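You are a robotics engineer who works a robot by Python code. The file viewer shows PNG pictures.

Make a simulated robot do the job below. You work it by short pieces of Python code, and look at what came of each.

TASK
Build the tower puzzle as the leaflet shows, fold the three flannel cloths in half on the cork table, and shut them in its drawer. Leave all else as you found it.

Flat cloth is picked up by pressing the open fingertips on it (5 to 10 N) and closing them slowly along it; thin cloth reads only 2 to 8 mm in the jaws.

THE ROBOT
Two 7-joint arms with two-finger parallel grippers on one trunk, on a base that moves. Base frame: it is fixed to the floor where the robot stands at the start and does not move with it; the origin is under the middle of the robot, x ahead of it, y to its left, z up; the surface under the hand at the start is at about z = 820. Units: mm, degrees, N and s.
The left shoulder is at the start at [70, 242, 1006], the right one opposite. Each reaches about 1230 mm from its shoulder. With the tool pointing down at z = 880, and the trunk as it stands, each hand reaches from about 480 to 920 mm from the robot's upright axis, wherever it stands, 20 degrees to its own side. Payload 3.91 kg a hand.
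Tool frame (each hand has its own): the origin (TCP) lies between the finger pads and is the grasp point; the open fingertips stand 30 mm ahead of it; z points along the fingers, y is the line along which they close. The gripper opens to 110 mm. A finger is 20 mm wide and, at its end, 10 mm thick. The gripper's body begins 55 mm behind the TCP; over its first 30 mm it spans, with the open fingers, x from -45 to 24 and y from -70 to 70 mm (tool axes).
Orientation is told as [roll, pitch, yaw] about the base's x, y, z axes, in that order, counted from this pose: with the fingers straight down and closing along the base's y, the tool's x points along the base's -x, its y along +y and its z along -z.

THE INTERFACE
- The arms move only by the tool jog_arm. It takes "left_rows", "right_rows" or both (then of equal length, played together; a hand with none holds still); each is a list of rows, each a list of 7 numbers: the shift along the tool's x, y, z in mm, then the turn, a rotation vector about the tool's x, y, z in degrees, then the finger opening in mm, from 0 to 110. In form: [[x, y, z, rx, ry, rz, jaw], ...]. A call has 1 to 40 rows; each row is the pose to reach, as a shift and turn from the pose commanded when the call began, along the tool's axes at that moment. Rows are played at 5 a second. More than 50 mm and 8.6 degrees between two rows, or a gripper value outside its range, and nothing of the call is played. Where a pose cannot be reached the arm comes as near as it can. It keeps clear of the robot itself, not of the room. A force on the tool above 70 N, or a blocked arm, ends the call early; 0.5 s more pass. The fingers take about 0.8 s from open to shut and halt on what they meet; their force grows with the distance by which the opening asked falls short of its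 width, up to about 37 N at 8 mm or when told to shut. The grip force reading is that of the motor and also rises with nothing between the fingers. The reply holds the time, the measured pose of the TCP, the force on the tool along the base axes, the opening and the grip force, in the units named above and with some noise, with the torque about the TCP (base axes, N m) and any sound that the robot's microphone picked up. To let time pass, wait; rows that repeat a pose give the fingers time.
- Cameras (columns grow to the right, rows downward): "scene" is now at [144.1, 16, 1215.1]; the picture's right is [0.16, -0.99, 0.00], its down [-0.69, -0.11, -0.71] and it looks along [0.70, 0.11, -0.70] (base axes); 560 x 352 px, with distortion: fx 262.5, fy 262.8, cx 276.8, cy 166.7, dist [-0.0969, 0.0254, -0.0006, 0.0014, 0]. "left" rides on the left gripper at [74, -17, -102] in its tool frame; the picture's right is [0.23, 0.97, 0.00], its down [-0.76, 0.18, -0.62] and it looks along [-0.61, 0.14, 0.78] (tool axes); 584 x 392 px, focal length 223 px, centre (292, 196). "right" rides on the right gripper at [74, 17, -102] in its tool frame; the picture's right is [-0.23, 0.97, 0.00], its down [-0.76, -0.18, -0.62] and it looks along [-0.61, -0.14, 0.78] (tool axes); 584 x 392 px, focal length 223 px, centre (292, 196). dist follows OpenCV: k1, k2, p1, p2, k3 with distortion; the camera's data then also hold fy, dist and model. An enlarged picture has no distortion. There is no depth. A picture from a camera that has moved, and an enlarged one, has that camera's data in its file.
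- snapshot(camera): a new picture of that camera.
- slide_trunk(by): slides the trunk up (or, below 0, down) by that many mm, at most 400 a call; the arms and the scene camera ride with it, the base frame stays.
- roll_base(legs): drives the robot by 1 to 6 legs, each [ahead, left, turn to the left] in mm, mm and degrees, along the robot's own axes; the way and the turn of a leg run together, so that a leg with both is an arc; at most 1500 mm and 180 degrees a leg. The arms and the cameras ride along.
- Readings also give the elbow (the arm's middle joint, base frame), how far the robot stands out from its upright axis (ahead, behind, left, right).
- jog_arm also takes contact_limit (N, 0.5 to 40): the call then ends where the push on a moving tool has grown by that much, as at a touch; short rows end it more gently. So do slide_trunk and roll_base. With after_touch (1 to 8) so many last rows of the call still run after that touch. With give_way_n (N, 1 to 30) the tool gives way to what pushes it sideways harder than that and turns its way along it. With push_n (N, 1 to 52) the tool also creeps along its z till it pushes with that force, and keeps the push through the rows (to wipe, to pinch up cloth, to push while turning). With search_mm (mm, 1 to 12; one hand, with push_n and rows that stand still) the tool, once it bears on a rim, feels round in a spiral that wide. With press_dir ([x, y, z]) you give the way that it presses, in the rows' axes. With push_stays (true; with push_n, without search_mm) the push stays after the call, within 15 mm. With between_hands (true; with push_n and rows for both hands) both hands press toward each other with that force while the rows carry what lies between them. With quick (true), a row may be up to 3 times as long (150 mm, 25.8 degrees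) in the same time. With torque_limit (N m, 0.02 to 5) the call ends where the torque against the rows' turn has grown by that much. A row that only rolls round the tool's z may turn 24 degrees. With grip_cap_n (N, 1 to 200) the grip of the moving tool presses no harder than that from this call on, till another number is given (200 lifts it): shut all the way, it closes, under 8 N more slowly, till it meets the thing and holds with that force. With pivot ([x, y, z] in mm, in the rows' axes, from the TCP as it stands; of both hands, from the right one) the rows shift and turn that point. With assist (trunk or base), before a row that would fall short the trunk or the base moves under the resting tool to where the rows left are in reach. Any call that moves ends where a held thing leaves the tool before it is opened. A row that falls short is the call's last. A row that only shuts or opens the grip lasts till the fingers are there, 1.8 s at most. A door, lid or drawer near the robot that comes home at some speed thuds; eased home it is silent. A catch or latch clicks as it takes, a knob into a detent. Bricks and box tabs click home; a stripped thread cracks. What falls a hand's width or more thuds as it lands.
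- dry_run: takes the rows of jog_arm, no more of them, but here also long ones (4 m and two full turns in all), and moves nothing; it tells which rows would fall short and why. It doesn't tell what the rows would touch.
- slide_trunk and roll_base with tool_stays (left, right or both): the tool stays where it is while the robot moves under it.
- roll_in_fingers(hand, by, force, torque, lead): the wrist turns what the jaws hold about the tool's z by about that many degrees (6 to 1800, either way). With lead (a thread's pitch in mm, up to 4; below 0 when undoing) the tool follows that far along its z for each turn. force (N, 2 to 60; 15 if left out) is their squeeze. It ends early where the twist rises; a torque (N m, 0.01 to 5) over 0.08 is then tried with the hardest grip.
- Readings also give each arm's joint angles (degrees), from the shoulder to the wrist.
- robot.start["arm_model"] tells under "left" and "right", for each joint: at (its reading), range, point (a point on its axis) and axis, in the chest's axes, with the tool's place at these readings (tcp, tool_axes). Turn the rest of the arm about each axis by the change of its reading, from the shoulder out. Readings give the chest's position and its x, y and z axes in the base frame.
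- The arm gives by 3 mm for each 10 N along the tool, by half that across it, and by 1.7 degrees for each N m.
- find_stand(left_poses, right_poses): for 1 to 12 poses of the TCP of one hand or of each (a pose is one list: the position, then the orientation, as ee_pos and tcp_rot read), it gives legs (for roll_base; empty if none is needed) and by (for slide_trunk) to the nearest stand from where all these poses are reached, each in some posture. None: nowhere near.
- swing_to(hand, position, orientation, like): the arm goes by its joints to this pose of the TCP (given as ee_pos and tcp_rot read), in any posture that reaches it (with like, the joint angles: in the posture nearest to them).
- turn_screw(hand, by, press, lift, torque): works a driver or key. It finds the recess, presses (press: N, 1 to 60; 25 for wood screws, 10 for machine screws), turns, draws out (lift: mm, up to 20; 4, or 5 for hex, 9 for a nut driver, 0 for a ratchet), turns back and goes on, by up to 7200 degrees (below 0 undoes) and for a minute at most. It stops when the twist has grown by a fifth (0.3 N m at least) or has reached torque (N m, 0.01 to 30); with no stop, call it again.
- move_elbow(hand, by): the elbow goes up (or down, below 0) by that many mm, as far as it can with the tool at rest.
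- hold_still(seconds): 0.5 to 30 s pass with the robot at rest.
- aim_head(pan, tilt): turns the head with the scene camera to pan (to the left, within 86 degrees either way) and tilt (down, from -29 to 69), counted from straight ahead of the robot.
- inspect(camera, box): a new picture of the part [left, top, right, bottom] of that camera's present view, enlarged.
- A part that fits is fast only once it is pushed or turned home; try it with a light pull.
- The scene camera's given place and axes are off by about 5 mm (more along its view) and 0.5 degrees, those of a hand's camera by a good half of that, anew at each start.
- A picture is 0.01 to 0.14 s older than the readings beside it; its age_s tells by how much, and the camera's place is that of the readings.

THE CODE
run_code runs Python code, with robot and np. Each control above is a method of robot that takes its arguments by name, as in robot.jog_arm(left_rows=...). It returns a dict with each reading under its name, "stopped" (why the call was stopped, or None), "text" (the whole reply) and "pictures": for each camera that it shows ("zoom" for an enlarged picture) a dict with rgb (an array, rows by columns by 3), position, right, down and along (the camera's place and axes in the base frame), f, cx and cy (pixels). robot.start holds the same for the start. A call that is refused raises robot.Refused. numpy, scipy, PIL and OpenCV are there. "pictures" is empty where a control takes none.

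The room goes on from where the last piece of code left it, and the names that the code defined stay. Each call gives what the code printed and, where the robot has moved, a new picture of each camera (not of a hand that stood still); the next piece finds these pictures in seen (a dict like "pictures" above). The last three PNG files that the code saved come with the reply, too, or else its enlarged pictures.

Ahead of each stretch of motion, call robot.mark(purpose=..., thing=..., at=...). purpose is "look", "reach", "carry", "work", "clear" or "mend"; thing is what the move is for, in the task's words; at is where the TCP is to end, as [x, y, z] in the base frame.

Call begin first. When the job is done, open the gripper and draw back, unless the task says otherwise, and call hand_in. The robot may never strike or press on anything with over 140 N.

Request:
begin()

```text
The code runs in /workdir/runs/start0.
t: 0.0
left_ee_pos: [576.1, 453.2, 867.6]
left_tcp_rot: [0.0, 0.1, -0.1]
left_wrist_force: [0.0, 0.0, 0.0]
left_wrist_torque: [0.0, 0.0, 0.0]
left_opening: 109.9
left_gripper_force: 0.0
left_joint angles: [75.0, 80.8, -66.4, 125.7, 92.8, -98.3, 44.5]
left_elbow: [190.0, 771.0, 989.0]
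right_ee_pos: [874.8, -148.8, 957.7]
right_tcp_rot: [-0.1, 0.0, -0.1]
right_wrist_force: [0.0, 0.0, 0.0]
right_wrist_torque: [0.0, 0.0, 0.0]
right_opening: 109.9
right_gripper_force: 0.1
right_joint angles: [98.3, 34.3, -86.4, 85.6, 95.9, -98.4, 52.0]
right_elbow: [532.0, -517.0, 1076.0]
trunk travel left (down, up): [-451.0, 489.0]
robot x, y, heading: [-3.1, 0.2, 0.1]
stands out: [940.0, 270.0, 860.0, 600.0]
chest position: [8.8, 2.3, 1004.8]
chest axes: [[1.0, -0.0002, -0.0088], [0.0002, 1.0, -0.0023], [0.0088, 0.0023, 1.0]]
head pan, tilt: [9.0, 44.2]
at 0 s; pictures: scene, right, left
```

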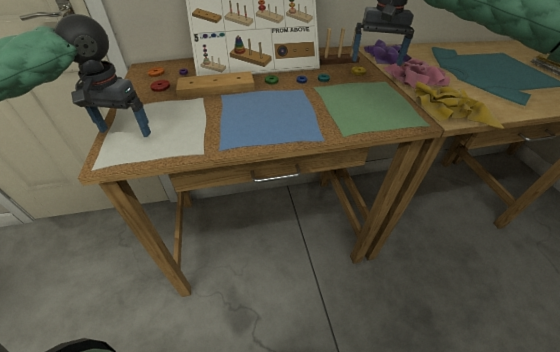

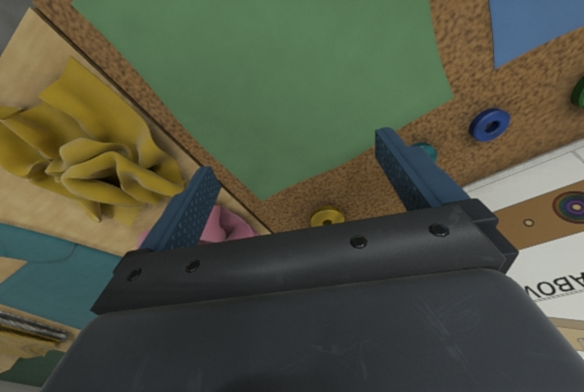

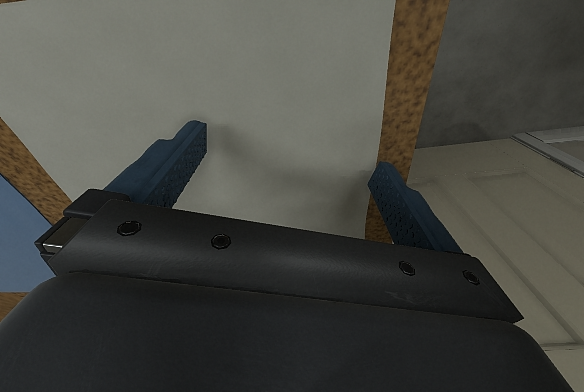

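```python
print(robot.start.keys())
print(robot.start['arm_model'])
from PIL import Image
import cv2
def save(p,name,scale=1):
    im=Image.fromarray(np.asarray(p['rgb']).astype(np.uint8))
    if scale!=1: im=im.resize((int(im.width*scale),int(im.height*scale)),Image.LANCZOS)
    im.save(name)
r=robot.inspect(camera='scene',box=[180,0,330,95])
print(r['text']); z=r['pictures']['zoom']; print({k:v for k,v in z.items() if k!='rgb'}, z['rgb'].shape)
save(z,'a.png')
r=robot.inspect(camera='scene',box=[130,40,270,120]);save(r['pictures']['zoom'],'b.png')
r=robot.inspect(camera='scene',box=[255,15,395,100]);save(r['pictures']['zoom'],'c.png')
print({k:v for k,v in robot.start['pictures']['scene'].items() if k!='rgb'})
```

```text
dict_keys(['stopped', 'text', 't', 'left_ee_pos', 'left_tcp_rot', 'left_wrist_force', 'left_wrist_torque', 'left_opening', 'left_gripper_force', 'left_joint angles', 'left_elbow', 'right_ee_pos', 'right_tcp_rot', 'right_wrist_force', 'right_wrist_torque', 'right_opening', 'right_gripper_force', 'right_joint angles', 'right_elbow', 'trunk travel left (down, up)', 'robot x, y, heading', 'stands out', 'chest position', 'chest axes', 'head pan, tilt', 'pictures', 'arm_model'])
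{'left': {'at': [74.98, 80.8, -66.44, 125.66, 92.8, -98.29, 44.45], 'range': [[-66.0, 170.0], [-23.0, 147.0], [-147.0, 147.0], [2.0, 144.0], [-164.0, 164.0], [-115.0, 115.0], [-172.0, 172.0]], 'point': [[61.2, 153.6, 1.6], [61.2, 240.2, 1.8], [86.3, 400.4, -4.3], [181.1, 768.6, -12.7], [319.1, 684.3, 13.9], [557.8, 448.4, 65.4], [558.6, 448.7, 10.5]], 'axis': [[0.0, -1.0, -0.0023], [0.2506, -0.0022, 0.9681], [-0.1547, -0.9872, 0.0378], [0.1522, -0.0616, -0.9864], [-0.703, 0.6948, -0.1519], [-0.7013, -0.7127, -0.0142], [-0.0155, -0.0046, 0.9999]], 'slides': [False, False, False, False, False, False, False], 'tcp': [560.7, 449.3, -124.5], 'tool_axes': [[-0.9999, 0.0016, -0.0155], [0.0016, 1.0, 0.0047], [0.0155, 0.0046, -0.9999]]}, 'right': {'at': [98.33, 34.3, -86.41, 85.62, 95.91, -98.42, 52.03], 'range': [[-66.0, 170.0], [-23.0, 147.0], [-147.0, 147.0], [2.0, 144.0], [-164.0, 164.0], [-115.0, 115.0], [-172.0, 172.0]], 'point': [[61.2, -158.2, 0.9], [61.2, -244.8, 0.7], [193.6, -336.3, 21.1], [522.9, -519.1, 74.2], [648.5, -417.9, 103.9], [854.5, -153.5, 158.0], [855.5, -153.4, 103.0]], 'axis': [[0.0, -1.0, -0.0023], [0.1536, 0.0023, -0.9881], [0.8163, -0.5637, 0.1256], [-0.1882, -0.054, 0.9806], [0.6068, 0.7787, 0.1593], [0.7875, -0.6161, 0.0122], [0.0176, 0.0028, -0.9998]], 'slides': [False, False, False, False, False, False, False], 'tcp': [857.8, -153.0, -32.0], 'tool_axes': [[-0.9998, 0.0011, -0.0176], [0.001, 1.0, 0.0028], [0.0176, 0.0028, -0.9998]]}}
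3.40 times; it has an f, cx and cy of its own
{'position': array([ 144.1,   16. , 1215.1]), 'right': array([ 1.569e-01, -9.876e-01,  9.000e-04]), 'down': array([-0.6948, -0.111 , -0.7106]), 'along': array([ 0.7019,  0.1109, -0.7036]), 'f': 893.2, 'cx': 359.5, 'cy': 595.5, 'age_s': 0.026} (350, 560, 3)
{'position': array([ 144.1,   16. , 1215.1]), 'right': array([ 1.569e-01, -9.876e-01,  9.000e-04]), 'down': array([-0.6948, -0.111 , -0.7106]), 'along': array([ 0.7019,  0.1109, -0.7036]), 'f': 262.5, 'cx': 276.8, 'cy': 166.7, 'fy': 262.8, 'dist': array([-0.0969,  0.0254, -0.0006,  0.0014,  0.    ]), 'model': 'radial', 'age_s': 0.026}
at 0 s; pictures: a.png, b.png, c.png
```

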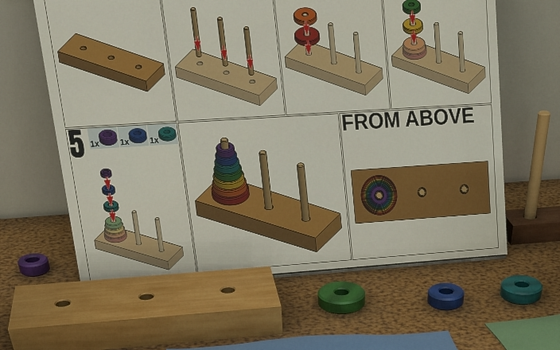

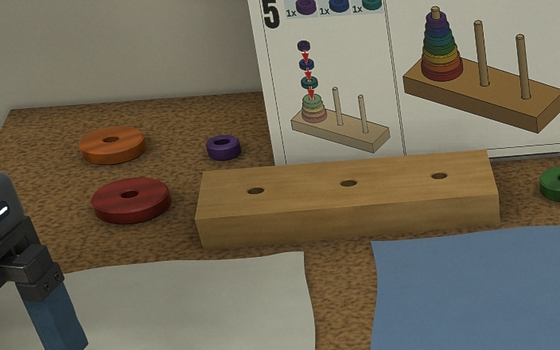

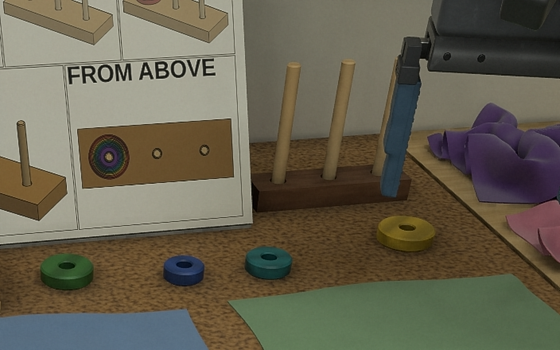

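```python
P0=robot.start['pictures']
robot.mark(purpose='look',thing='leaflet',at=[576,453,868])
r=robot.aim_head(pan=10,tilt=22)
print(r['text'])
s=robot.snapshot(camera='scene')['pictures']['scene']; S1=s
print({k:v for k,v in s.items() if k!='rgb'})
save(s,'a.png',2)
```

```text
t: 1.3
left_ee_pos: [576.3, 452.9, 867.8]
left_tcp_rot: [-0.1, 0.2, -0.1]
left_wrist_force: [0.2, 0.3, -0.1]
left_wrist_torque: [-0.04, 0.03, 0.01]
left_opening: 109.9
left_gripper_force: 0.1
left_joint angles: [75.0, 80.8, -66.4, 125.6, 92.9, -98.3, 44.5]
left_elbow: [190.0, 771.0, 989.0]
right_ee_pos: [875.0, -148.9, 957.2]
right_tcp_rot: [-0.2, 0.1, -0.1]
right_wrist_force: [0.1, 0.0, 0.0]
right_wrist_torque: [-0.01, 0.0, 0.0]
right_opening: 109.9
right_gripper_force: 0.0
right_joint angles: [98.3, 34.3, -86.4, 85.6, 95.9, -98.5, 52.0]
right_elbow: [532.0, -516.0, 1076.0]
trunk travel left (down, up): [-451.0, 489.0]
robot x, y, heading: [-3.1, 0.2, 0.1]
stands out: [940.0, 270.0, 860.0, 600.0]
chest position: [8.8, 2.3, 1004.8]
chest axes: [[1.0, -0.0002, -0.0088], [0.0002, 1.0, -0.0023], [0.0088, 0.0023, 1.0]]
head pan, tilt: [10.0, 22.1]
{'position': array([ 155.7,   19.5, 1250.3]), 'right': array([ 1.728e-01, -9.850e-01,  7.000e-04]), 'down': array([-0.3781, -0.067 , -0.9234]), 'along': array([ 0.9095,  0.1592, -0.3839]), 'f': 262.5, 'cx': 276.8, 'cy': 166.7, 'fy': 262.8, 'dist': array([-0.0969,  0.0254, -0.0006,  0.0014,  0.    ]), 'model': 'radial', 'age_s': 0.025}
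at 1 s; pictures: scene, a.png
```

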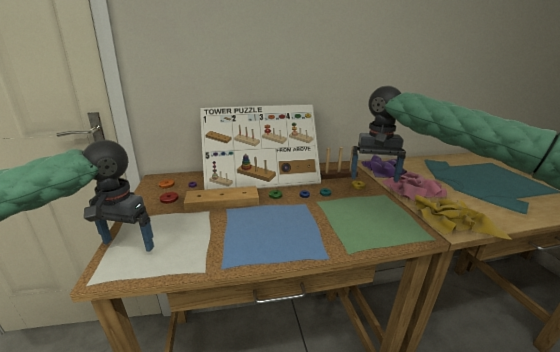

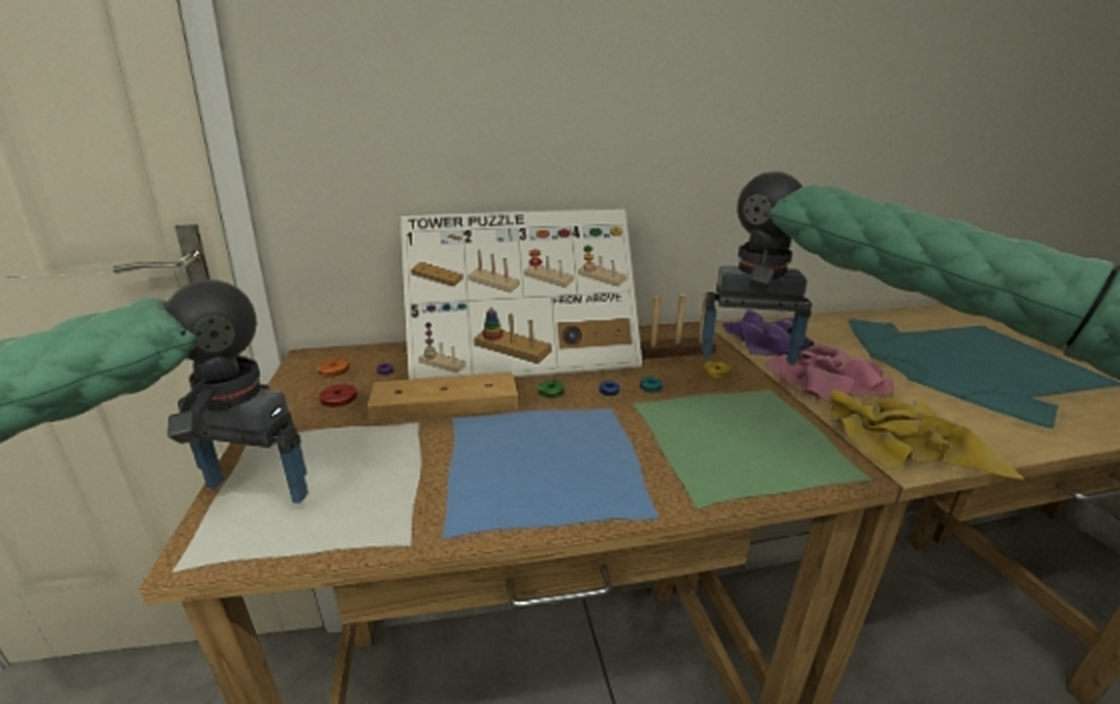

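```python
Z={}
for n,b in (('a',[196,100,270,152]),('b',[250,100,324,152]),('c',[196,142,290,195])):
    z=robot.inspect(camera='scene',box=b)['pictures']['zoom']; Z['leaf'+n]=z; save(z,n+'.png',2)
```

```text
at 1 s; pictures: a.png, b.png, c.png
```

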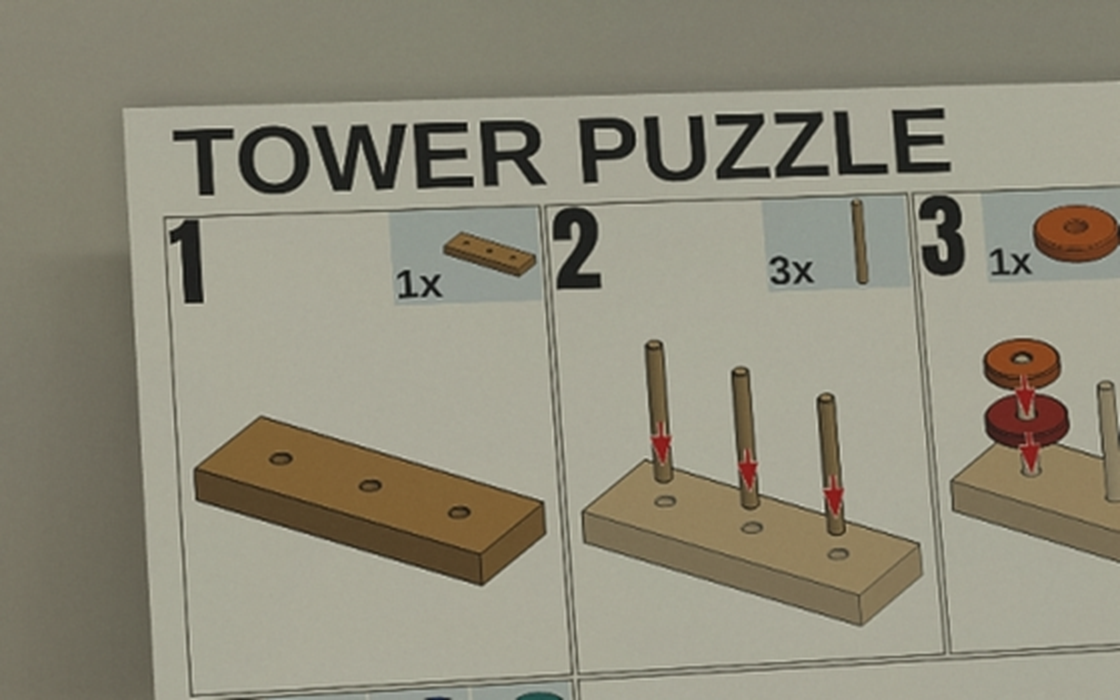

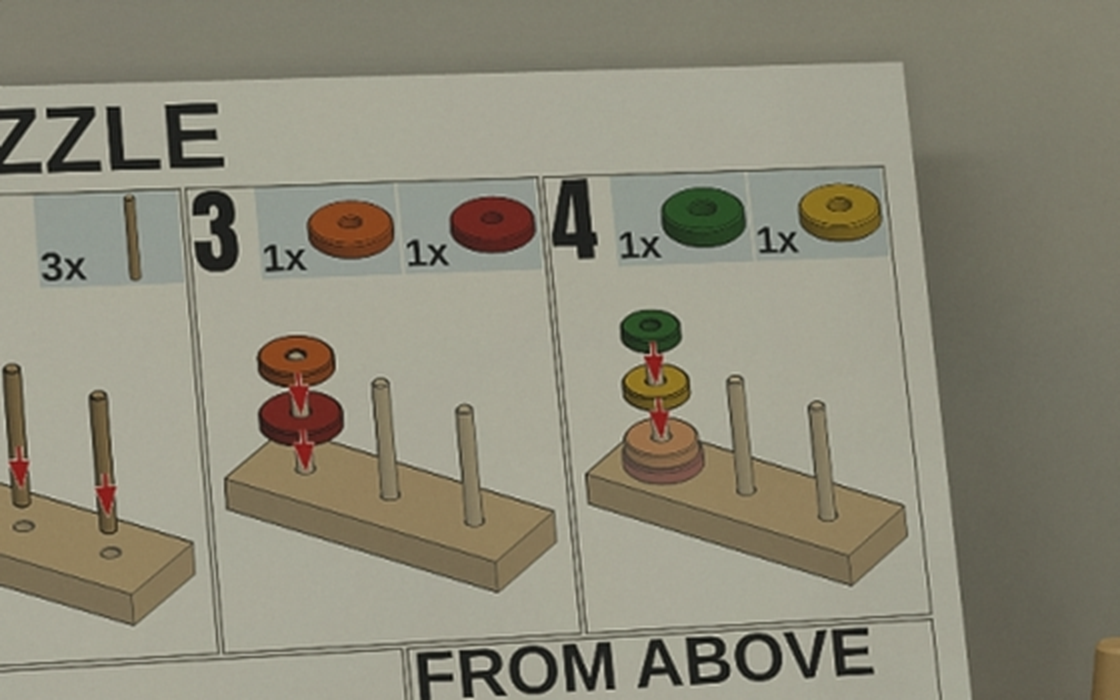

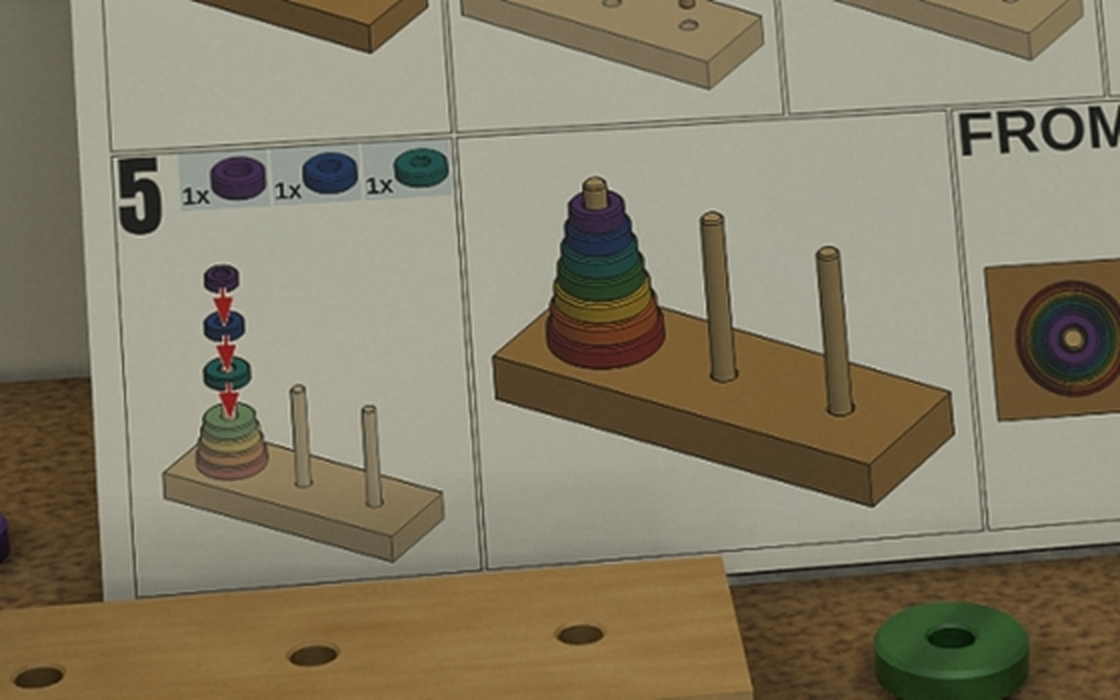

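```python
from scipy.spatial.transform import Rotation as Rot
np.set_printoptions(precision=1,suppress=True,linewidth=150)
def ray(p,u,v):
    if 'dist' in p and p.get('dist') is not None and np.any(p['dist']):
        K=np.array([[p['f'],0,p['cx']],[0,p.get('fy',p['f']),p['cy']],[0,0,1.]])
        xy=cv2.undistortPointsIter(np.array([[[u,v]]],float),K,np.array(p['dist'],float),None,None,(3,50,1e-9))[0,0]
    else: xy=((u-p['cx'])/p['f'],(v-p['cy'])/p['f'])
    d=np.array(p['along'])+xy[0]*np.array(p['right'])+xy[1]*np.array(p['down'])
    return np.array(p['position'],float),d/np.linalg.norm(d)
def onz(p,u,v,z):
    o,d=ray(p,u,v); return o+d*(z-o[2])/d[2]
def proj(p,X):
    X=np.asarray(X,float)-np.array(p['position']); c=np.array([X@np.array(p['right']),X@np.array(p['down']),X@np.array(p['along'])])
    x,y=c[0]/c[2],c[1]/c[2]
    if 'dist' in p and p.get('dist') is not None:
        k1,k2,p1,p2,k3=p['dist']; r2=x*x+y*y; k=1+k1*r2+k2*r2*r2+k3*r2**3
        x,y=x*k+2*p1*x*y+p2*(r2+2*x*x), y*k+p1*(r2+2*y*y)+2*p2*x*y
    return np.array([p['cx']+p['f']*x,p['cy']+p.get('fy',p['f'])*y])
def tri(*obs):
    A=np.zeros((3,3));b=np.zeros(3)
    for p,u,v in obs:
        o,d=ray(p,u,v);M=np.eye(3)-np.outer(d,d);A+=M;b+=M@o
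    X=np.linalg.solve(A,b)
    return X,[float(np.linalg.norm(np.cross(X-ray(p,u,v)[0],ray(p,u,v)[1]))) for p,u,v in obs]
def zoom(cam,box,name=None,scale=2):
    z=robot.inspect(camera=cam,box=[int(b) for b in box])['pictures']['zoom']
    if name: save(z,name,scale)
    return z
Z['base']=zoom('scene',[178,165,272,222],'a.png')
Z['pegs']=zoom('scene',[300,138,390,200],'b.png')
Z['left']=zoom('scene',[135,160,215,215],'c.png')
for k in('base','pegs','left'): print(Z[k]['rgb'].shape,Z[k]['f'])
for n,(u,v) in dict(FL=(142,590),FR=(897,487),BL=(289,350),BR=(712,325),wFL=(176,569),wFR=(411,545),wBR=(418,422),bFL=(443,537),bFR=(656,517),bBR=(613,409),bBL=(453,417),gBL=(635,405),gBR=(772,391),gFR=(869,481),gFL=(697,507)).items():
    print(n,onz(S1,u/2,v/2,820))
```

```text
(350, 560, 3) 1531.8
(350, 560, 3) 1457.6
(350, 560, 3) 1617.3
FL [433.6 493.  820. ]
FR [ 744.6 -326.1  820. ]
BL [994.5 712.1 820. ]
BR [1285.  -142.8  820. ]
wFL [464.9 480.2 820. ]
wFR [552.5 247.8 820. ]
wBR [791.5 341.3 820. ]
bFL [571.  217.5 820. ]
bFR [645.4 -16.4 820. ]
bBR [883.5  50.9 820. ]
bBL [815.5 293.4 820. ]
gBL [902.   16.8 820. ]
gBR [ 987.3 -214.5  820. ]
gFR [ 752.7 -293.5  820. ]
gFL [670.5 -65.3 820. ]
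at 1 s; pictures: a.png, b.png, c.png
```

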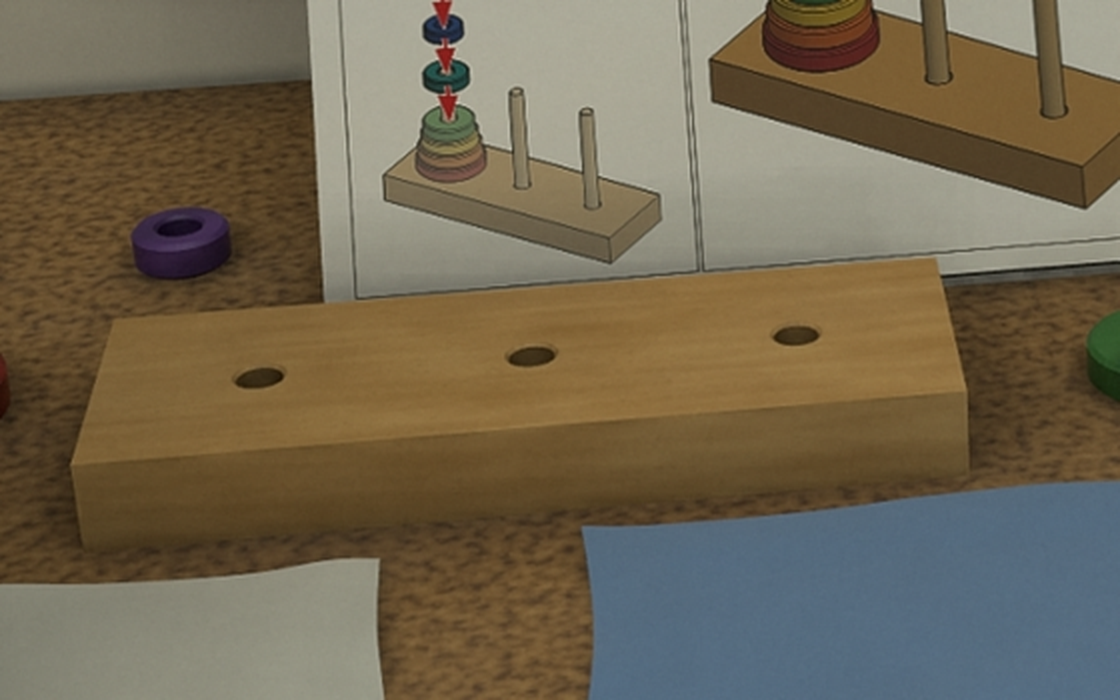

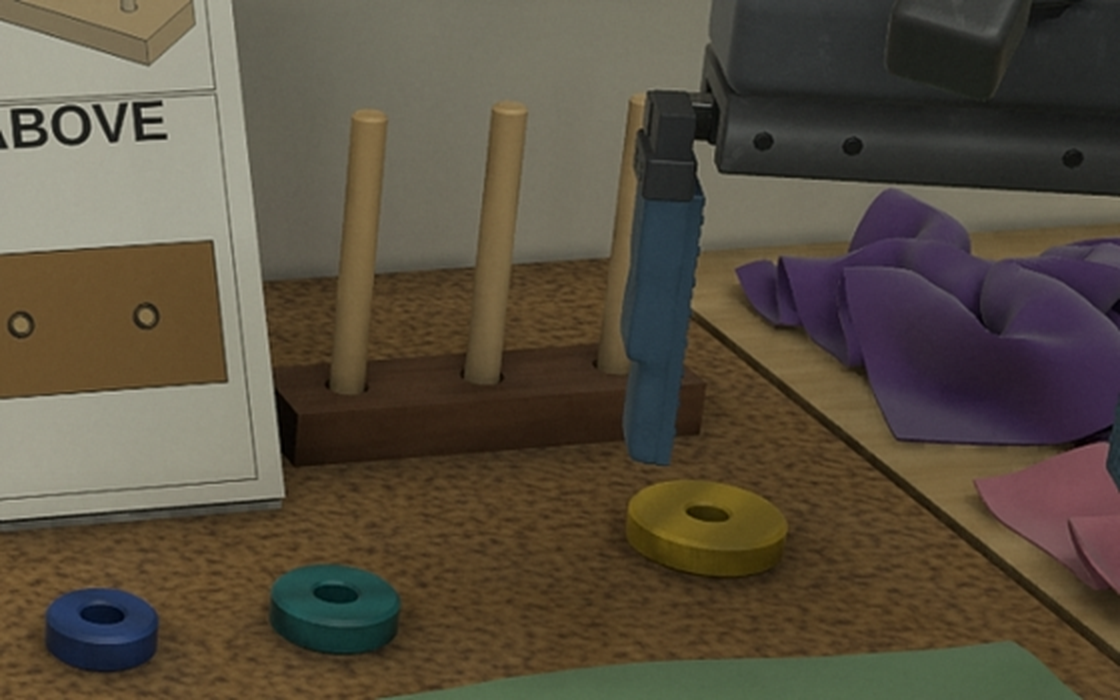

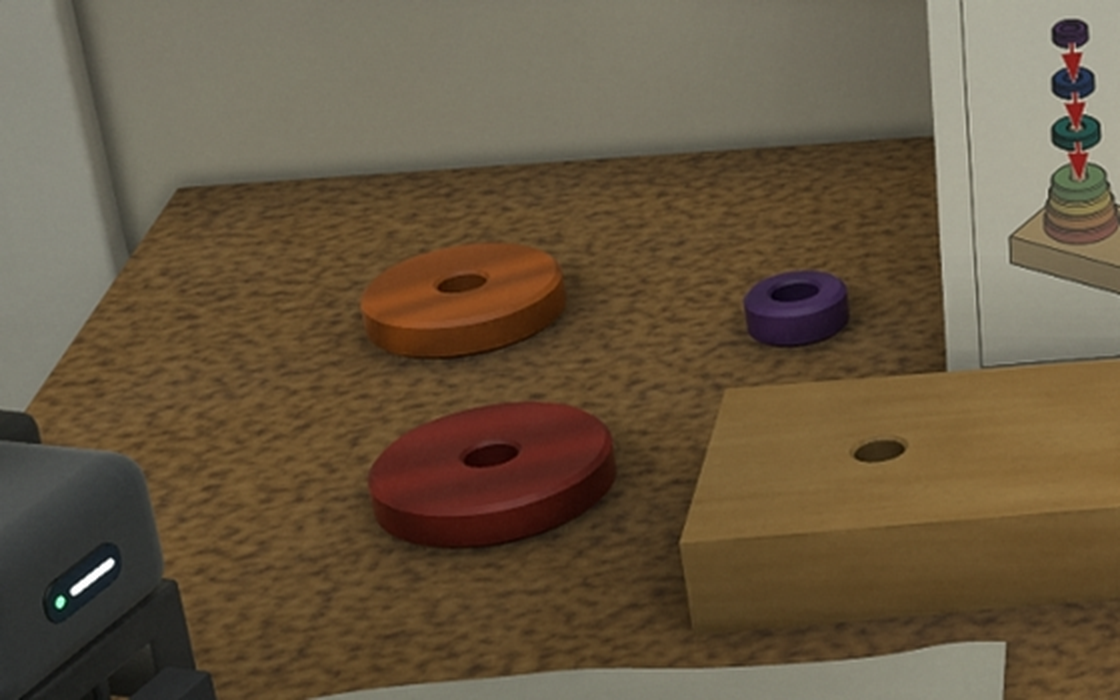

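```python
R0=robot.snapshot(camera='right')['pictures']['right']; L0=robot.snapshot(camera='left')['pictures']['left']
save(R0,'a.png',2)
Z['r1']=zoom('right',[400,40,584,180],'b.png')
Z['cl']=zoom('scene',[215,180,345,275],'c.png')
print({k:v for k,v in R0.items() if k!='rgb'})
```

```text
{'position': array([ 801.4, -130.5, 1060.5]), 'right': array([ 0.2,  1. , -0. ]), 'down': array([ 0.8, -0.2,  0.6]), 'along': array([ 0.6, -0.1, -0.8]), 'f': 223.0, 'cx': 292.0, 'cy': 196.0, 'age_s': 0.032}
at 1 s; pictures: a.png, b.png, c.png
```

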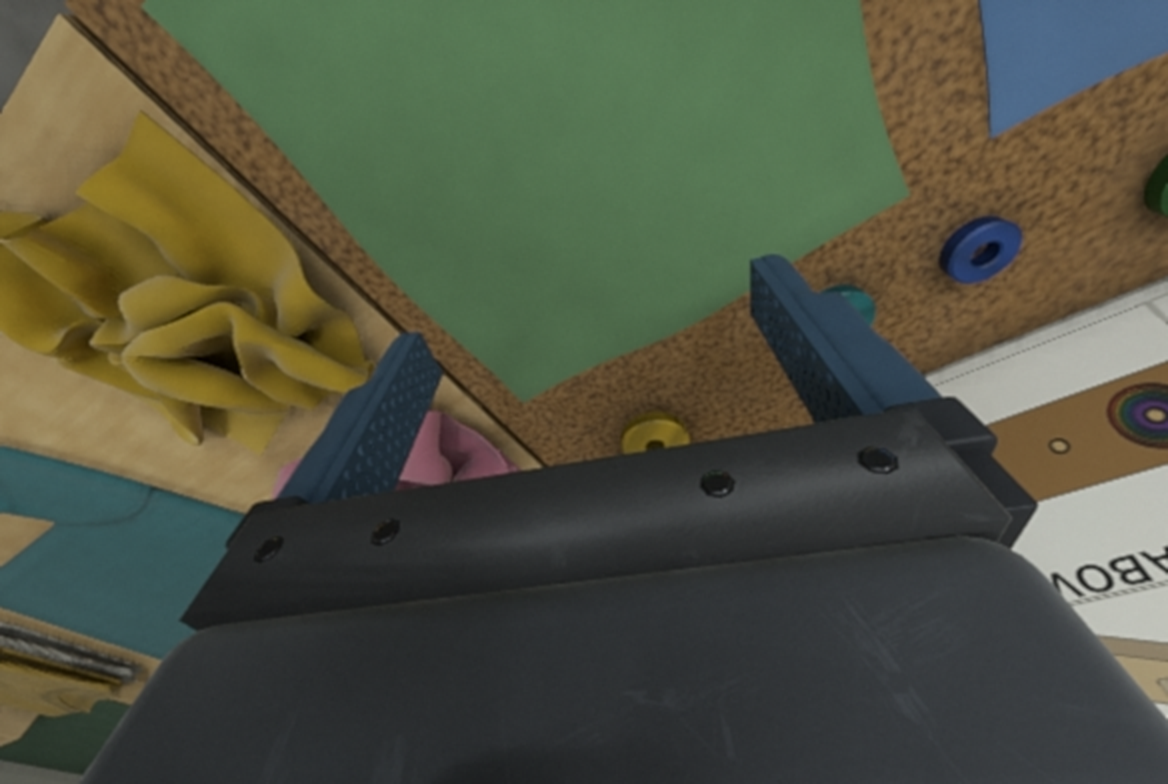

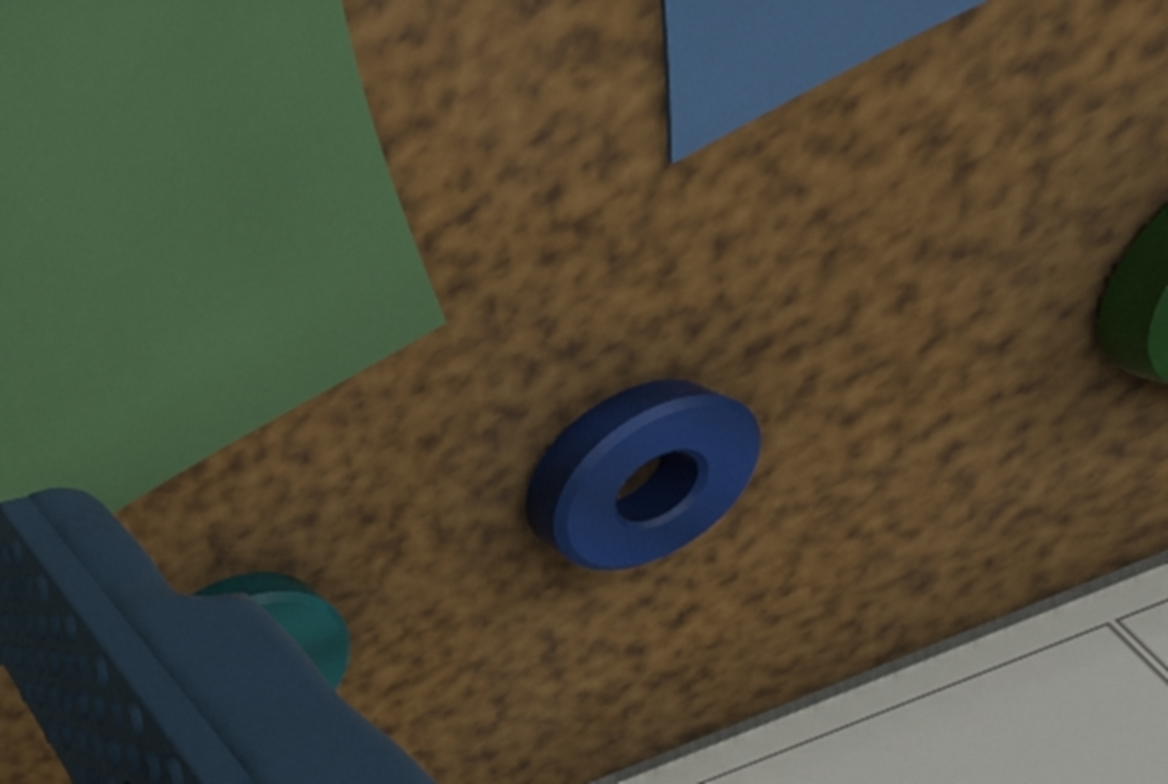

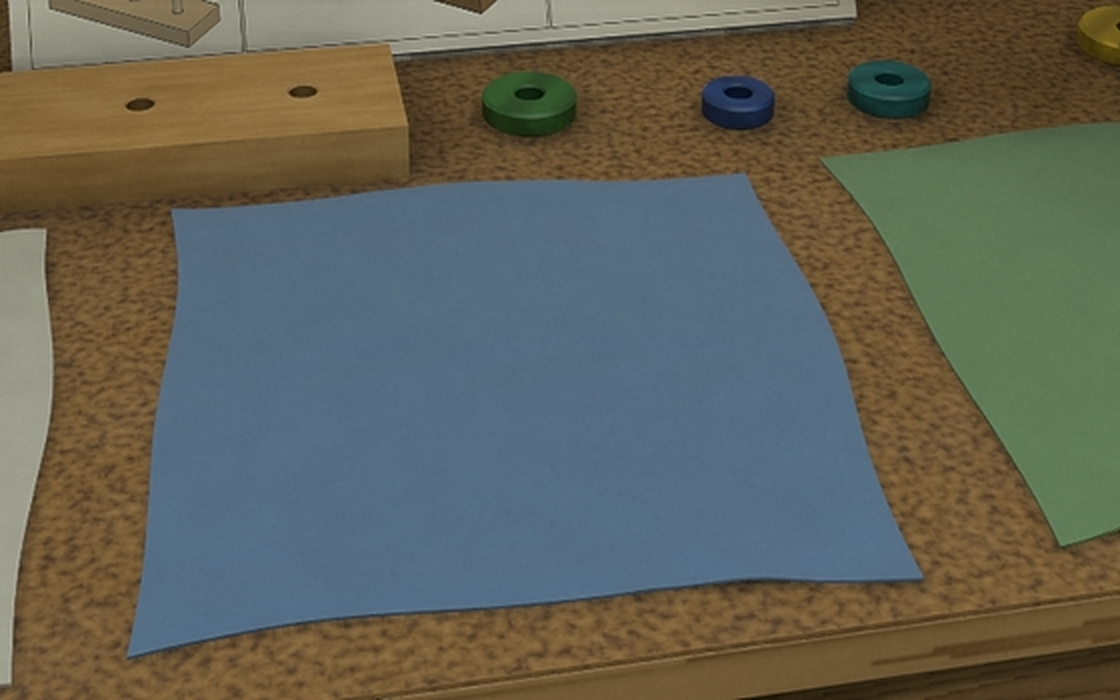

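```python
h=lambda p,u,v:(p,u/2,v/2)
print(tri(h(Z['r1'],444,322),h(Z['cl'],821,159)))
print(tri(h(Z['r1'],672,162),h(Z['cl'],747,174)))
print(tri(h(Z['r1'],661,487),h(Z['cl'],738,92)))
print(tri(h(R0,524,400),h(Z['pegs'],1015,643)))
print(tri(h(R0,655,446),h(Z['pegs'],707,513)))
zt=820
def o(p,u,v,z): return onz(Z[p],u/2,v/2,z)
for n,u,v in (('FL_bot',84,548),('FR_bot',968,470)): print(n,o('base',u,v,zt))
for zz in (845,848,850):
  print(zz,[o('base',u,v,zz) for u,v in ((73,465),(965,391),(937,259),(114,319),(259,378),(532,356),(796,335))])
for n,p,u,v in (('red','left',490,454),('orange','left',462,283),('purple','left',795,292),('green','cl',530,93),('blue','cl',738,92),('teal','pegs',336,592),('yellow','pegs',707,513)):
    print(n,o(p,u,v,832))
print('holder',o('pegs',298,464,zt),o('pegs',702,433,zt))
for zz in (840,843,846):print(zz,[o('pegs',u,v,zz) for u,v in ((298,415),(704,383),(348,387),(484,376),(614,367))])
print('leaflet',o('pegs',283,506,zt))
```

```text
(array([902.2,  19. , 819. ]), [2.8303466971040994, 2.8303466971040994])
(array([883.1,  50.9, 819.1]), [2.6552132701523012, 2.655213270152384])
(array([939.8,  59.7, 828.7]), [2.884113751162679, 2.8841137511627606])
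(array([ 980.8, -212.8,  825.5]), [2.766884972318346, 2.766884972318279])
(array([1043.8, -130.6,  829.1]), [4.0362966557010855, 4.036296655700972])
FL_bot [780.5 417.1 820. ]
FR_bot [858.8 199.9 820. ]
845 [array([780.4, 416.4, 845. ]), array([857.9, 199.9, 845. ]), array([932.7, 226.4, 845. ]), array([856.3, 444.9, 845. ]), array([831.6, 389.8, 845. ]), array([856.2, 321.5, 845. ]), array([880.5, 253.6, 845. ])]
848 [array([775.8, 413.5, 848. ]), array([852.7, 198.5, 848. ]), array([927. , 224.8, 848. ]), array([851.1, 441.8, 848. ]), array([826.6, 387. , 848. ]), array([851. , 319.3, 848. ]), array([875.1, 251.9, 848. ])]
850 [array([772.7, 411.5, 850. ]), array([849.2, 197.7, 850. ]), array([923.2, 223.8, 850. ]), array([847.6, 439.7, 850. ]), array([823.2, 385.2, 850. ]), array([847.6, 317.8, 850. ]), array([871.6, 250.7, 850. ])]
red [834. 502. 832.]
orange [926.6 566.9 832. ]
purple [938.1 468.  832. ]
green [920.7 156.6 832. ]
blue [938.5  61.4 832. ]
teal [965.   -8.2 832. ]
yellow [1041.2 -126.2  832. ]
holder [1081.4    4.2  820. ] [1132.2 -135.9  820. ]
840 [array([1077.9,    5.4,  840. ]), array([1130.1, -134. ,  840. ]), array([1104.9,  -11.4,  840. ]), array([1123. ,  -58.5,  840. ]), array([1139.1, -104.2,  840. ])]
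843 [array([1071.2,    5.5,  843. ]), array([1123. , -132.9,  843. ]), array([1098. ,  -11.2,  843. ]), array([1115.9,  -57.9,  843. ]), array([1132. , -103.3,  843. ])]
846 [array([1064.4,    5.6,  846. ]), array([1115.9, -131.8,  846. ]), array([1091. ,  -10.9,  846. ]), array([1108.8,  -57.3,  846. ]), array([1124.8, -102.4,  846. ])]
leaflet [1047.4    8.6  820. ]
at 1 s; pictures: none, as the robot has not moved
```

```python
TH=np.radians(19.7); RT=np.array([[np.cos(TH),-np.sin(TH),0],[np.sin(TH),np.cos(TH),0],[0,0,1]])
T=lambda X: RT.T@np.asarray(X,float)     # base -> table coords (u away, v left)
B=lambda *U: RT@np.asarray(U if len(U)==3 else U[0],float)
def onu(p,a,b,u):
    o_,d=ray(p,a,b); o_=T(o_);d=T(d); return o_+d*(u-o_[0])/d[0]
def onv(p,a,b,v):
    o_,d=ray(p,a,b); o_=T(o_);d=T(d); return o_+d*(v-o_[1])/d[1]
Z['drawer']=zoom('scene',[155,240,390,345],'a.png')
Z['handle']=zoom('scene',[235,262,325,318],'b.png')
Z['pegs6']=zoom('scene',[312,140,372,184],'c.png')
for a,b in ((369,117),(508,108)): print('peg top',onu(Z['pegs'],a/2,b/2,1036))
print('leaf BR',T(o('pegs',283,506,820)))
print('leaf TR',onv(Z['leafb'],903/2,62/2,-345))
print('leaf TL',onu(Z['leafa'],123/2,108/2,1080),onu(Z['leafa'],123/2,108/2,1100))
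for u in (990,1000,1010):print('leaf L',onu(Z['base'],324/2,302/2,u))
for n,p,u,v in (('red','left',490,454),('orange','left',462,283),('purple','left',795,292),('green','cl',530,93),('blue','cl',738,92),('teal','pegs',336,592),('yellow','pegs',707,513)):
    print(n,T(o(p,u,v,832)))
print(robot.find_stand(left_poses=[[*B(1063,221,852),0,0,19.7],[*B(620,270,850),0,0,19.7],[*B(914,87,980),0,0,19.7]],right_poses=[[*B(914,87,980),0,0,19.7],[*B(1036,-480,930),0,-45,19.7],[*B(620,-280,850),0,0,19.7]])['text'])
```

```text
peg top [1036.  -382.7  939.2]
peg top [1036.  -431.9  939.6]
leaf BR [ 989.  -344.9  820. ]
leaf TR [1141.4 -345.  1084.5]
leaf TL [1080.    72.1 1095.3] [1100.    74.4 1092. ]
leaf L [990.   77.4 828.3]
leaf L [1000.    78.7  823.2]
leaf L [1010.    80.1  818.2]
red [954.4 191.5 832. ]
orange [1063.5  221.4  832. ]
purple [1040.9  124.4  832. ]
green [ 919.6 -162.9  832. ]
blue [ 904.3 -258.6  832. ]
teal [ 905.8 -333.   832. ]
yellow [ 937.7 -469.8  832. ]
legs: [[150.0, 0.0, 0.0], [0.0, 0.0, 15.0]]
by: 0.0
at 1 s; pictures: scene, a.png, b.png, c.png
```

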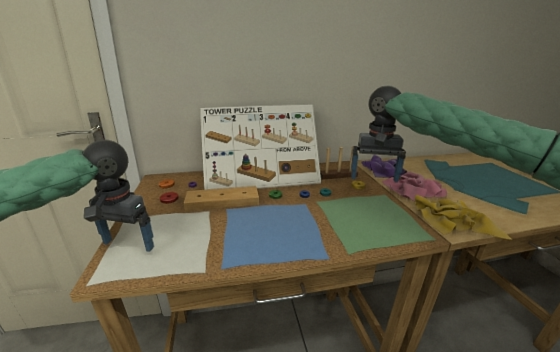

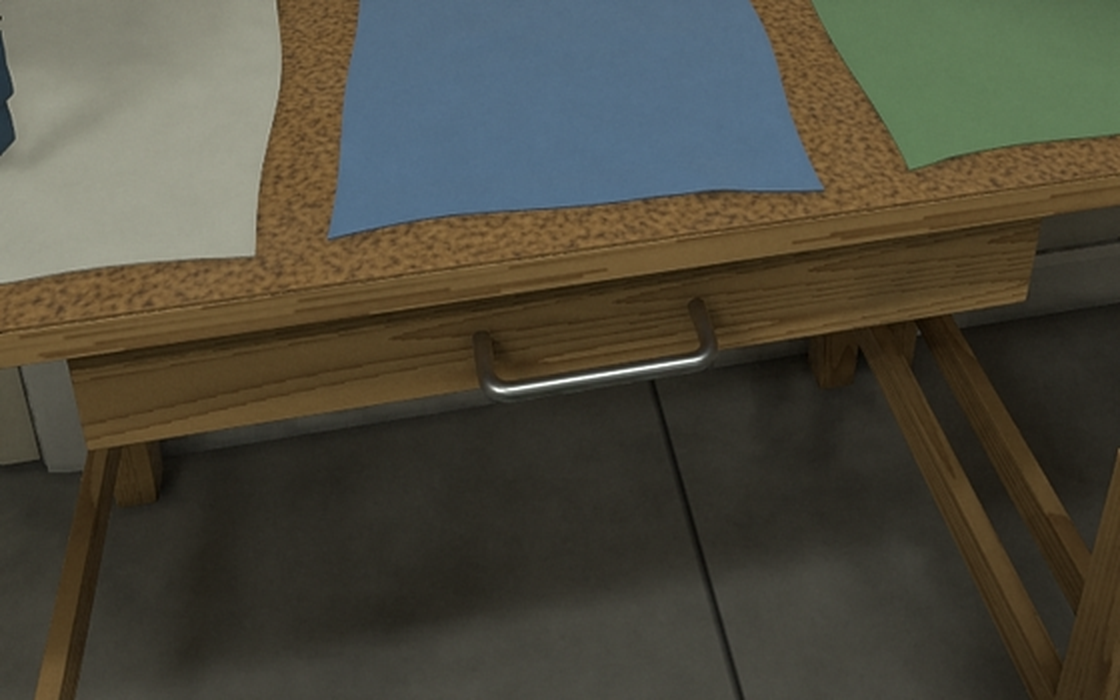

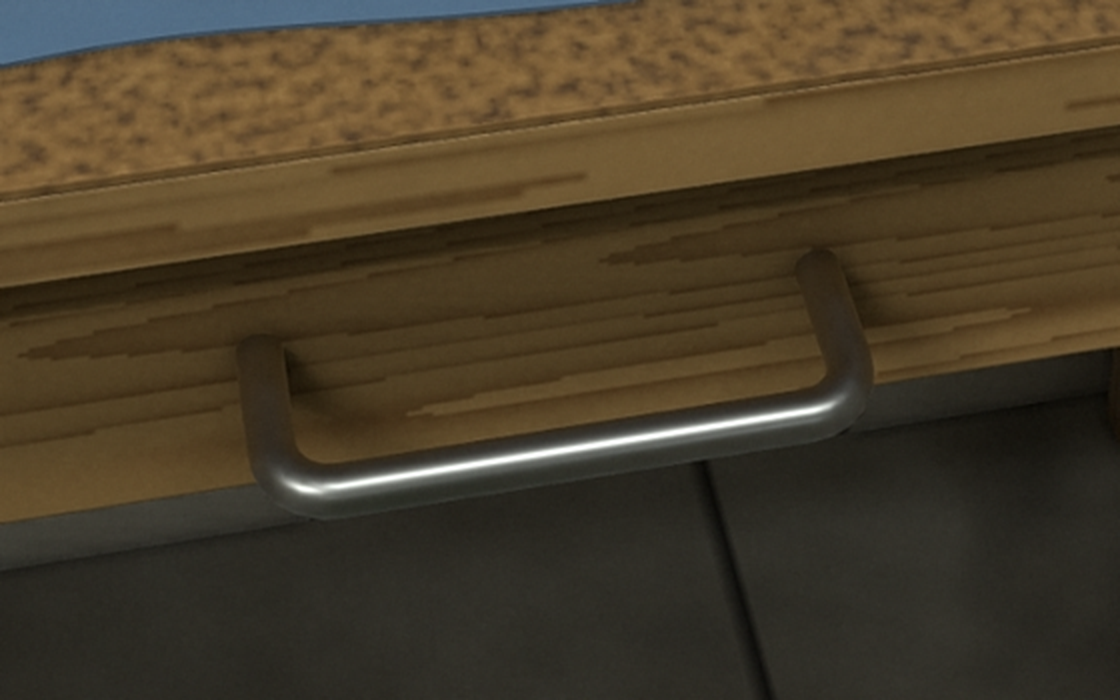

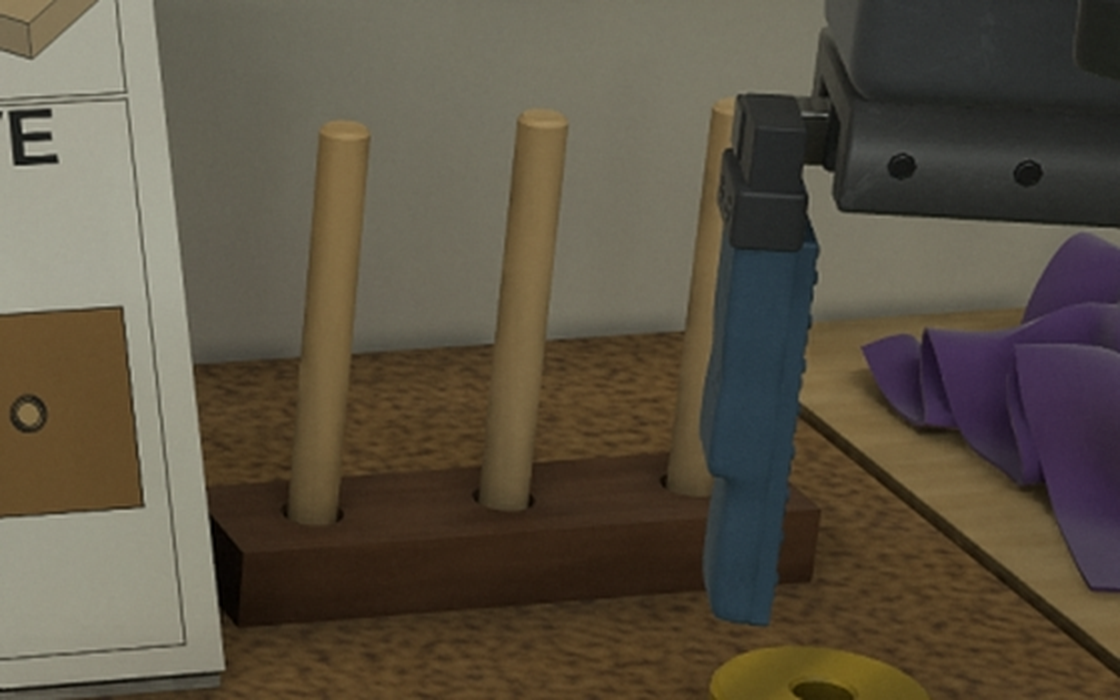

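```python
def brief(r,hands=('left','right')):
    s=f"t={r['t']} stopped={r['stopped']} "
    for hd in hands:
        s+=f"\n {hd}: uvz={T(r[hd+'_ee_pos'])} rot={np.array(r[hd+'_tcp_rot'])} F={T(r[hd+'_wrist_force'])} tq={np.round(T(r[hd+'_wrist_torque'])*100)/100} open={r[hd+'_opening']} gf={r[hd+'_gripper_force']}"
    print(s)
def leg_to(r,u,v,head=19.7):
    x,y,hd=r['robot x, y, heading']; d=B(u,v,0)[:2]-np.array([x,y]); dth=np.radians(head-hd); a=np.radians(hd)+dth/2
    k=np.sinc(dth/2/np.pi)
    return [float((d[0]*np.cos(a)+d[1]*np.sin(a))/k),float((-d[0]*np.sin(a)+d[1]*np.cos(a))/k),float(head-hd)]
leg=leg_to(robot.start,120,-118);print(leg)
robot.mark(purpose='reach',thing='tower puzzle pegs',at=[875,-149,957])
r=robot.roll_base(legs=[leg],tool_stays='both');print(r['text']);brief(r)
print(T([*r['robot x, y, heading'][:2],0]))
r=robot.aim_head(pan=0,tilt=33);last=r
```

```text
[142.0447065377012, -97.0555364575272, 19.599999999999998]
t: 5.4
left_ee_pos: [576.7, 453.3, 867.8]
left_tcp_rot: [0.3, 0.1, 0.4]
left_wrist_force: [0.0, 0.5, -0.6]
left_wrist_torque: [-0.07, -0.01, 0.0]
left_opening: 109.9
left_gripper_force: 0.0
left_joint angles: [75.1, 71.7, -65.8, 129.9, 92.4, -100.7, 38.0]
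left_elbow: [160.0, 720.0, 968.0]
right_ee_pos: [876.4, -148.2, 958.2]
right_tcp_rot: [-0.1, -0.2, 0.0]
right_wrist_force: [0.2, 0.1, 0.0]
right_wrist_torque: [-0.02, 0.02, 0.0]
right_opening: 109.9
right_gripper_force: 0.1
right_joint angles: [99.5, 62.7, -84.0, 118.7, 100.3, -100.3, 76.9]
right_elbow: [722.0, -620.0, 1056.0]
trunk travel left (down, up): [-451.0, 489.0]
robot x, y, heading: [157.9, -74.2, 19.6]
stands out: [710.0, 270.0, 830.0, 790.0]
chest position: [164.5, -69.1, 1005.0]
chest axes: [[0.9413, 0.3375, -0.0075], [-0.3375, 0.9413, -0.0003], [0.0069, 0.0028, 1.0]]
head pan, tilt: [10.0, 22.1]
t=5.4 stopped=None 
 left: uvz=[695.8 232.4 867.8] rot=[0.3 0.1 0.4] F=[ 0.2  0.5 -0.6] tq=[-0.1  0.   0. ] open=109.9 gf=0.0
 right: uvz=[ 775.1 -435.   958.2] rot=[-0.1 -0.2  0. ] F=[0.2 0.  0. ] tq=[-0.  0.  0.] open=109.9 gf=0.1
[ 123.6 -123.1    0. ]
at 7 s; pictures: scene
```

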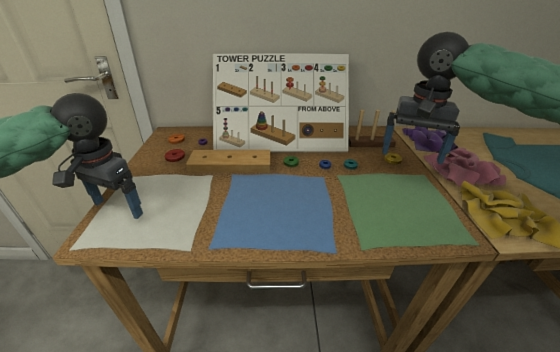

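```python
S2=seen['scene']
Z['base2']=zoom('scene',[182,132,276,191],'a.png')
Z['pegs2']=zoom('scene',[320,102,413,175],'b.png')
Z['left2']=zoom('scene',[145,118,238,176],'c.png')
print(T(S2['position']))
```

```text
[ 275.2 -120.3 1232.7]
at 7 s; pictures: a.png, b.png, c.png
```

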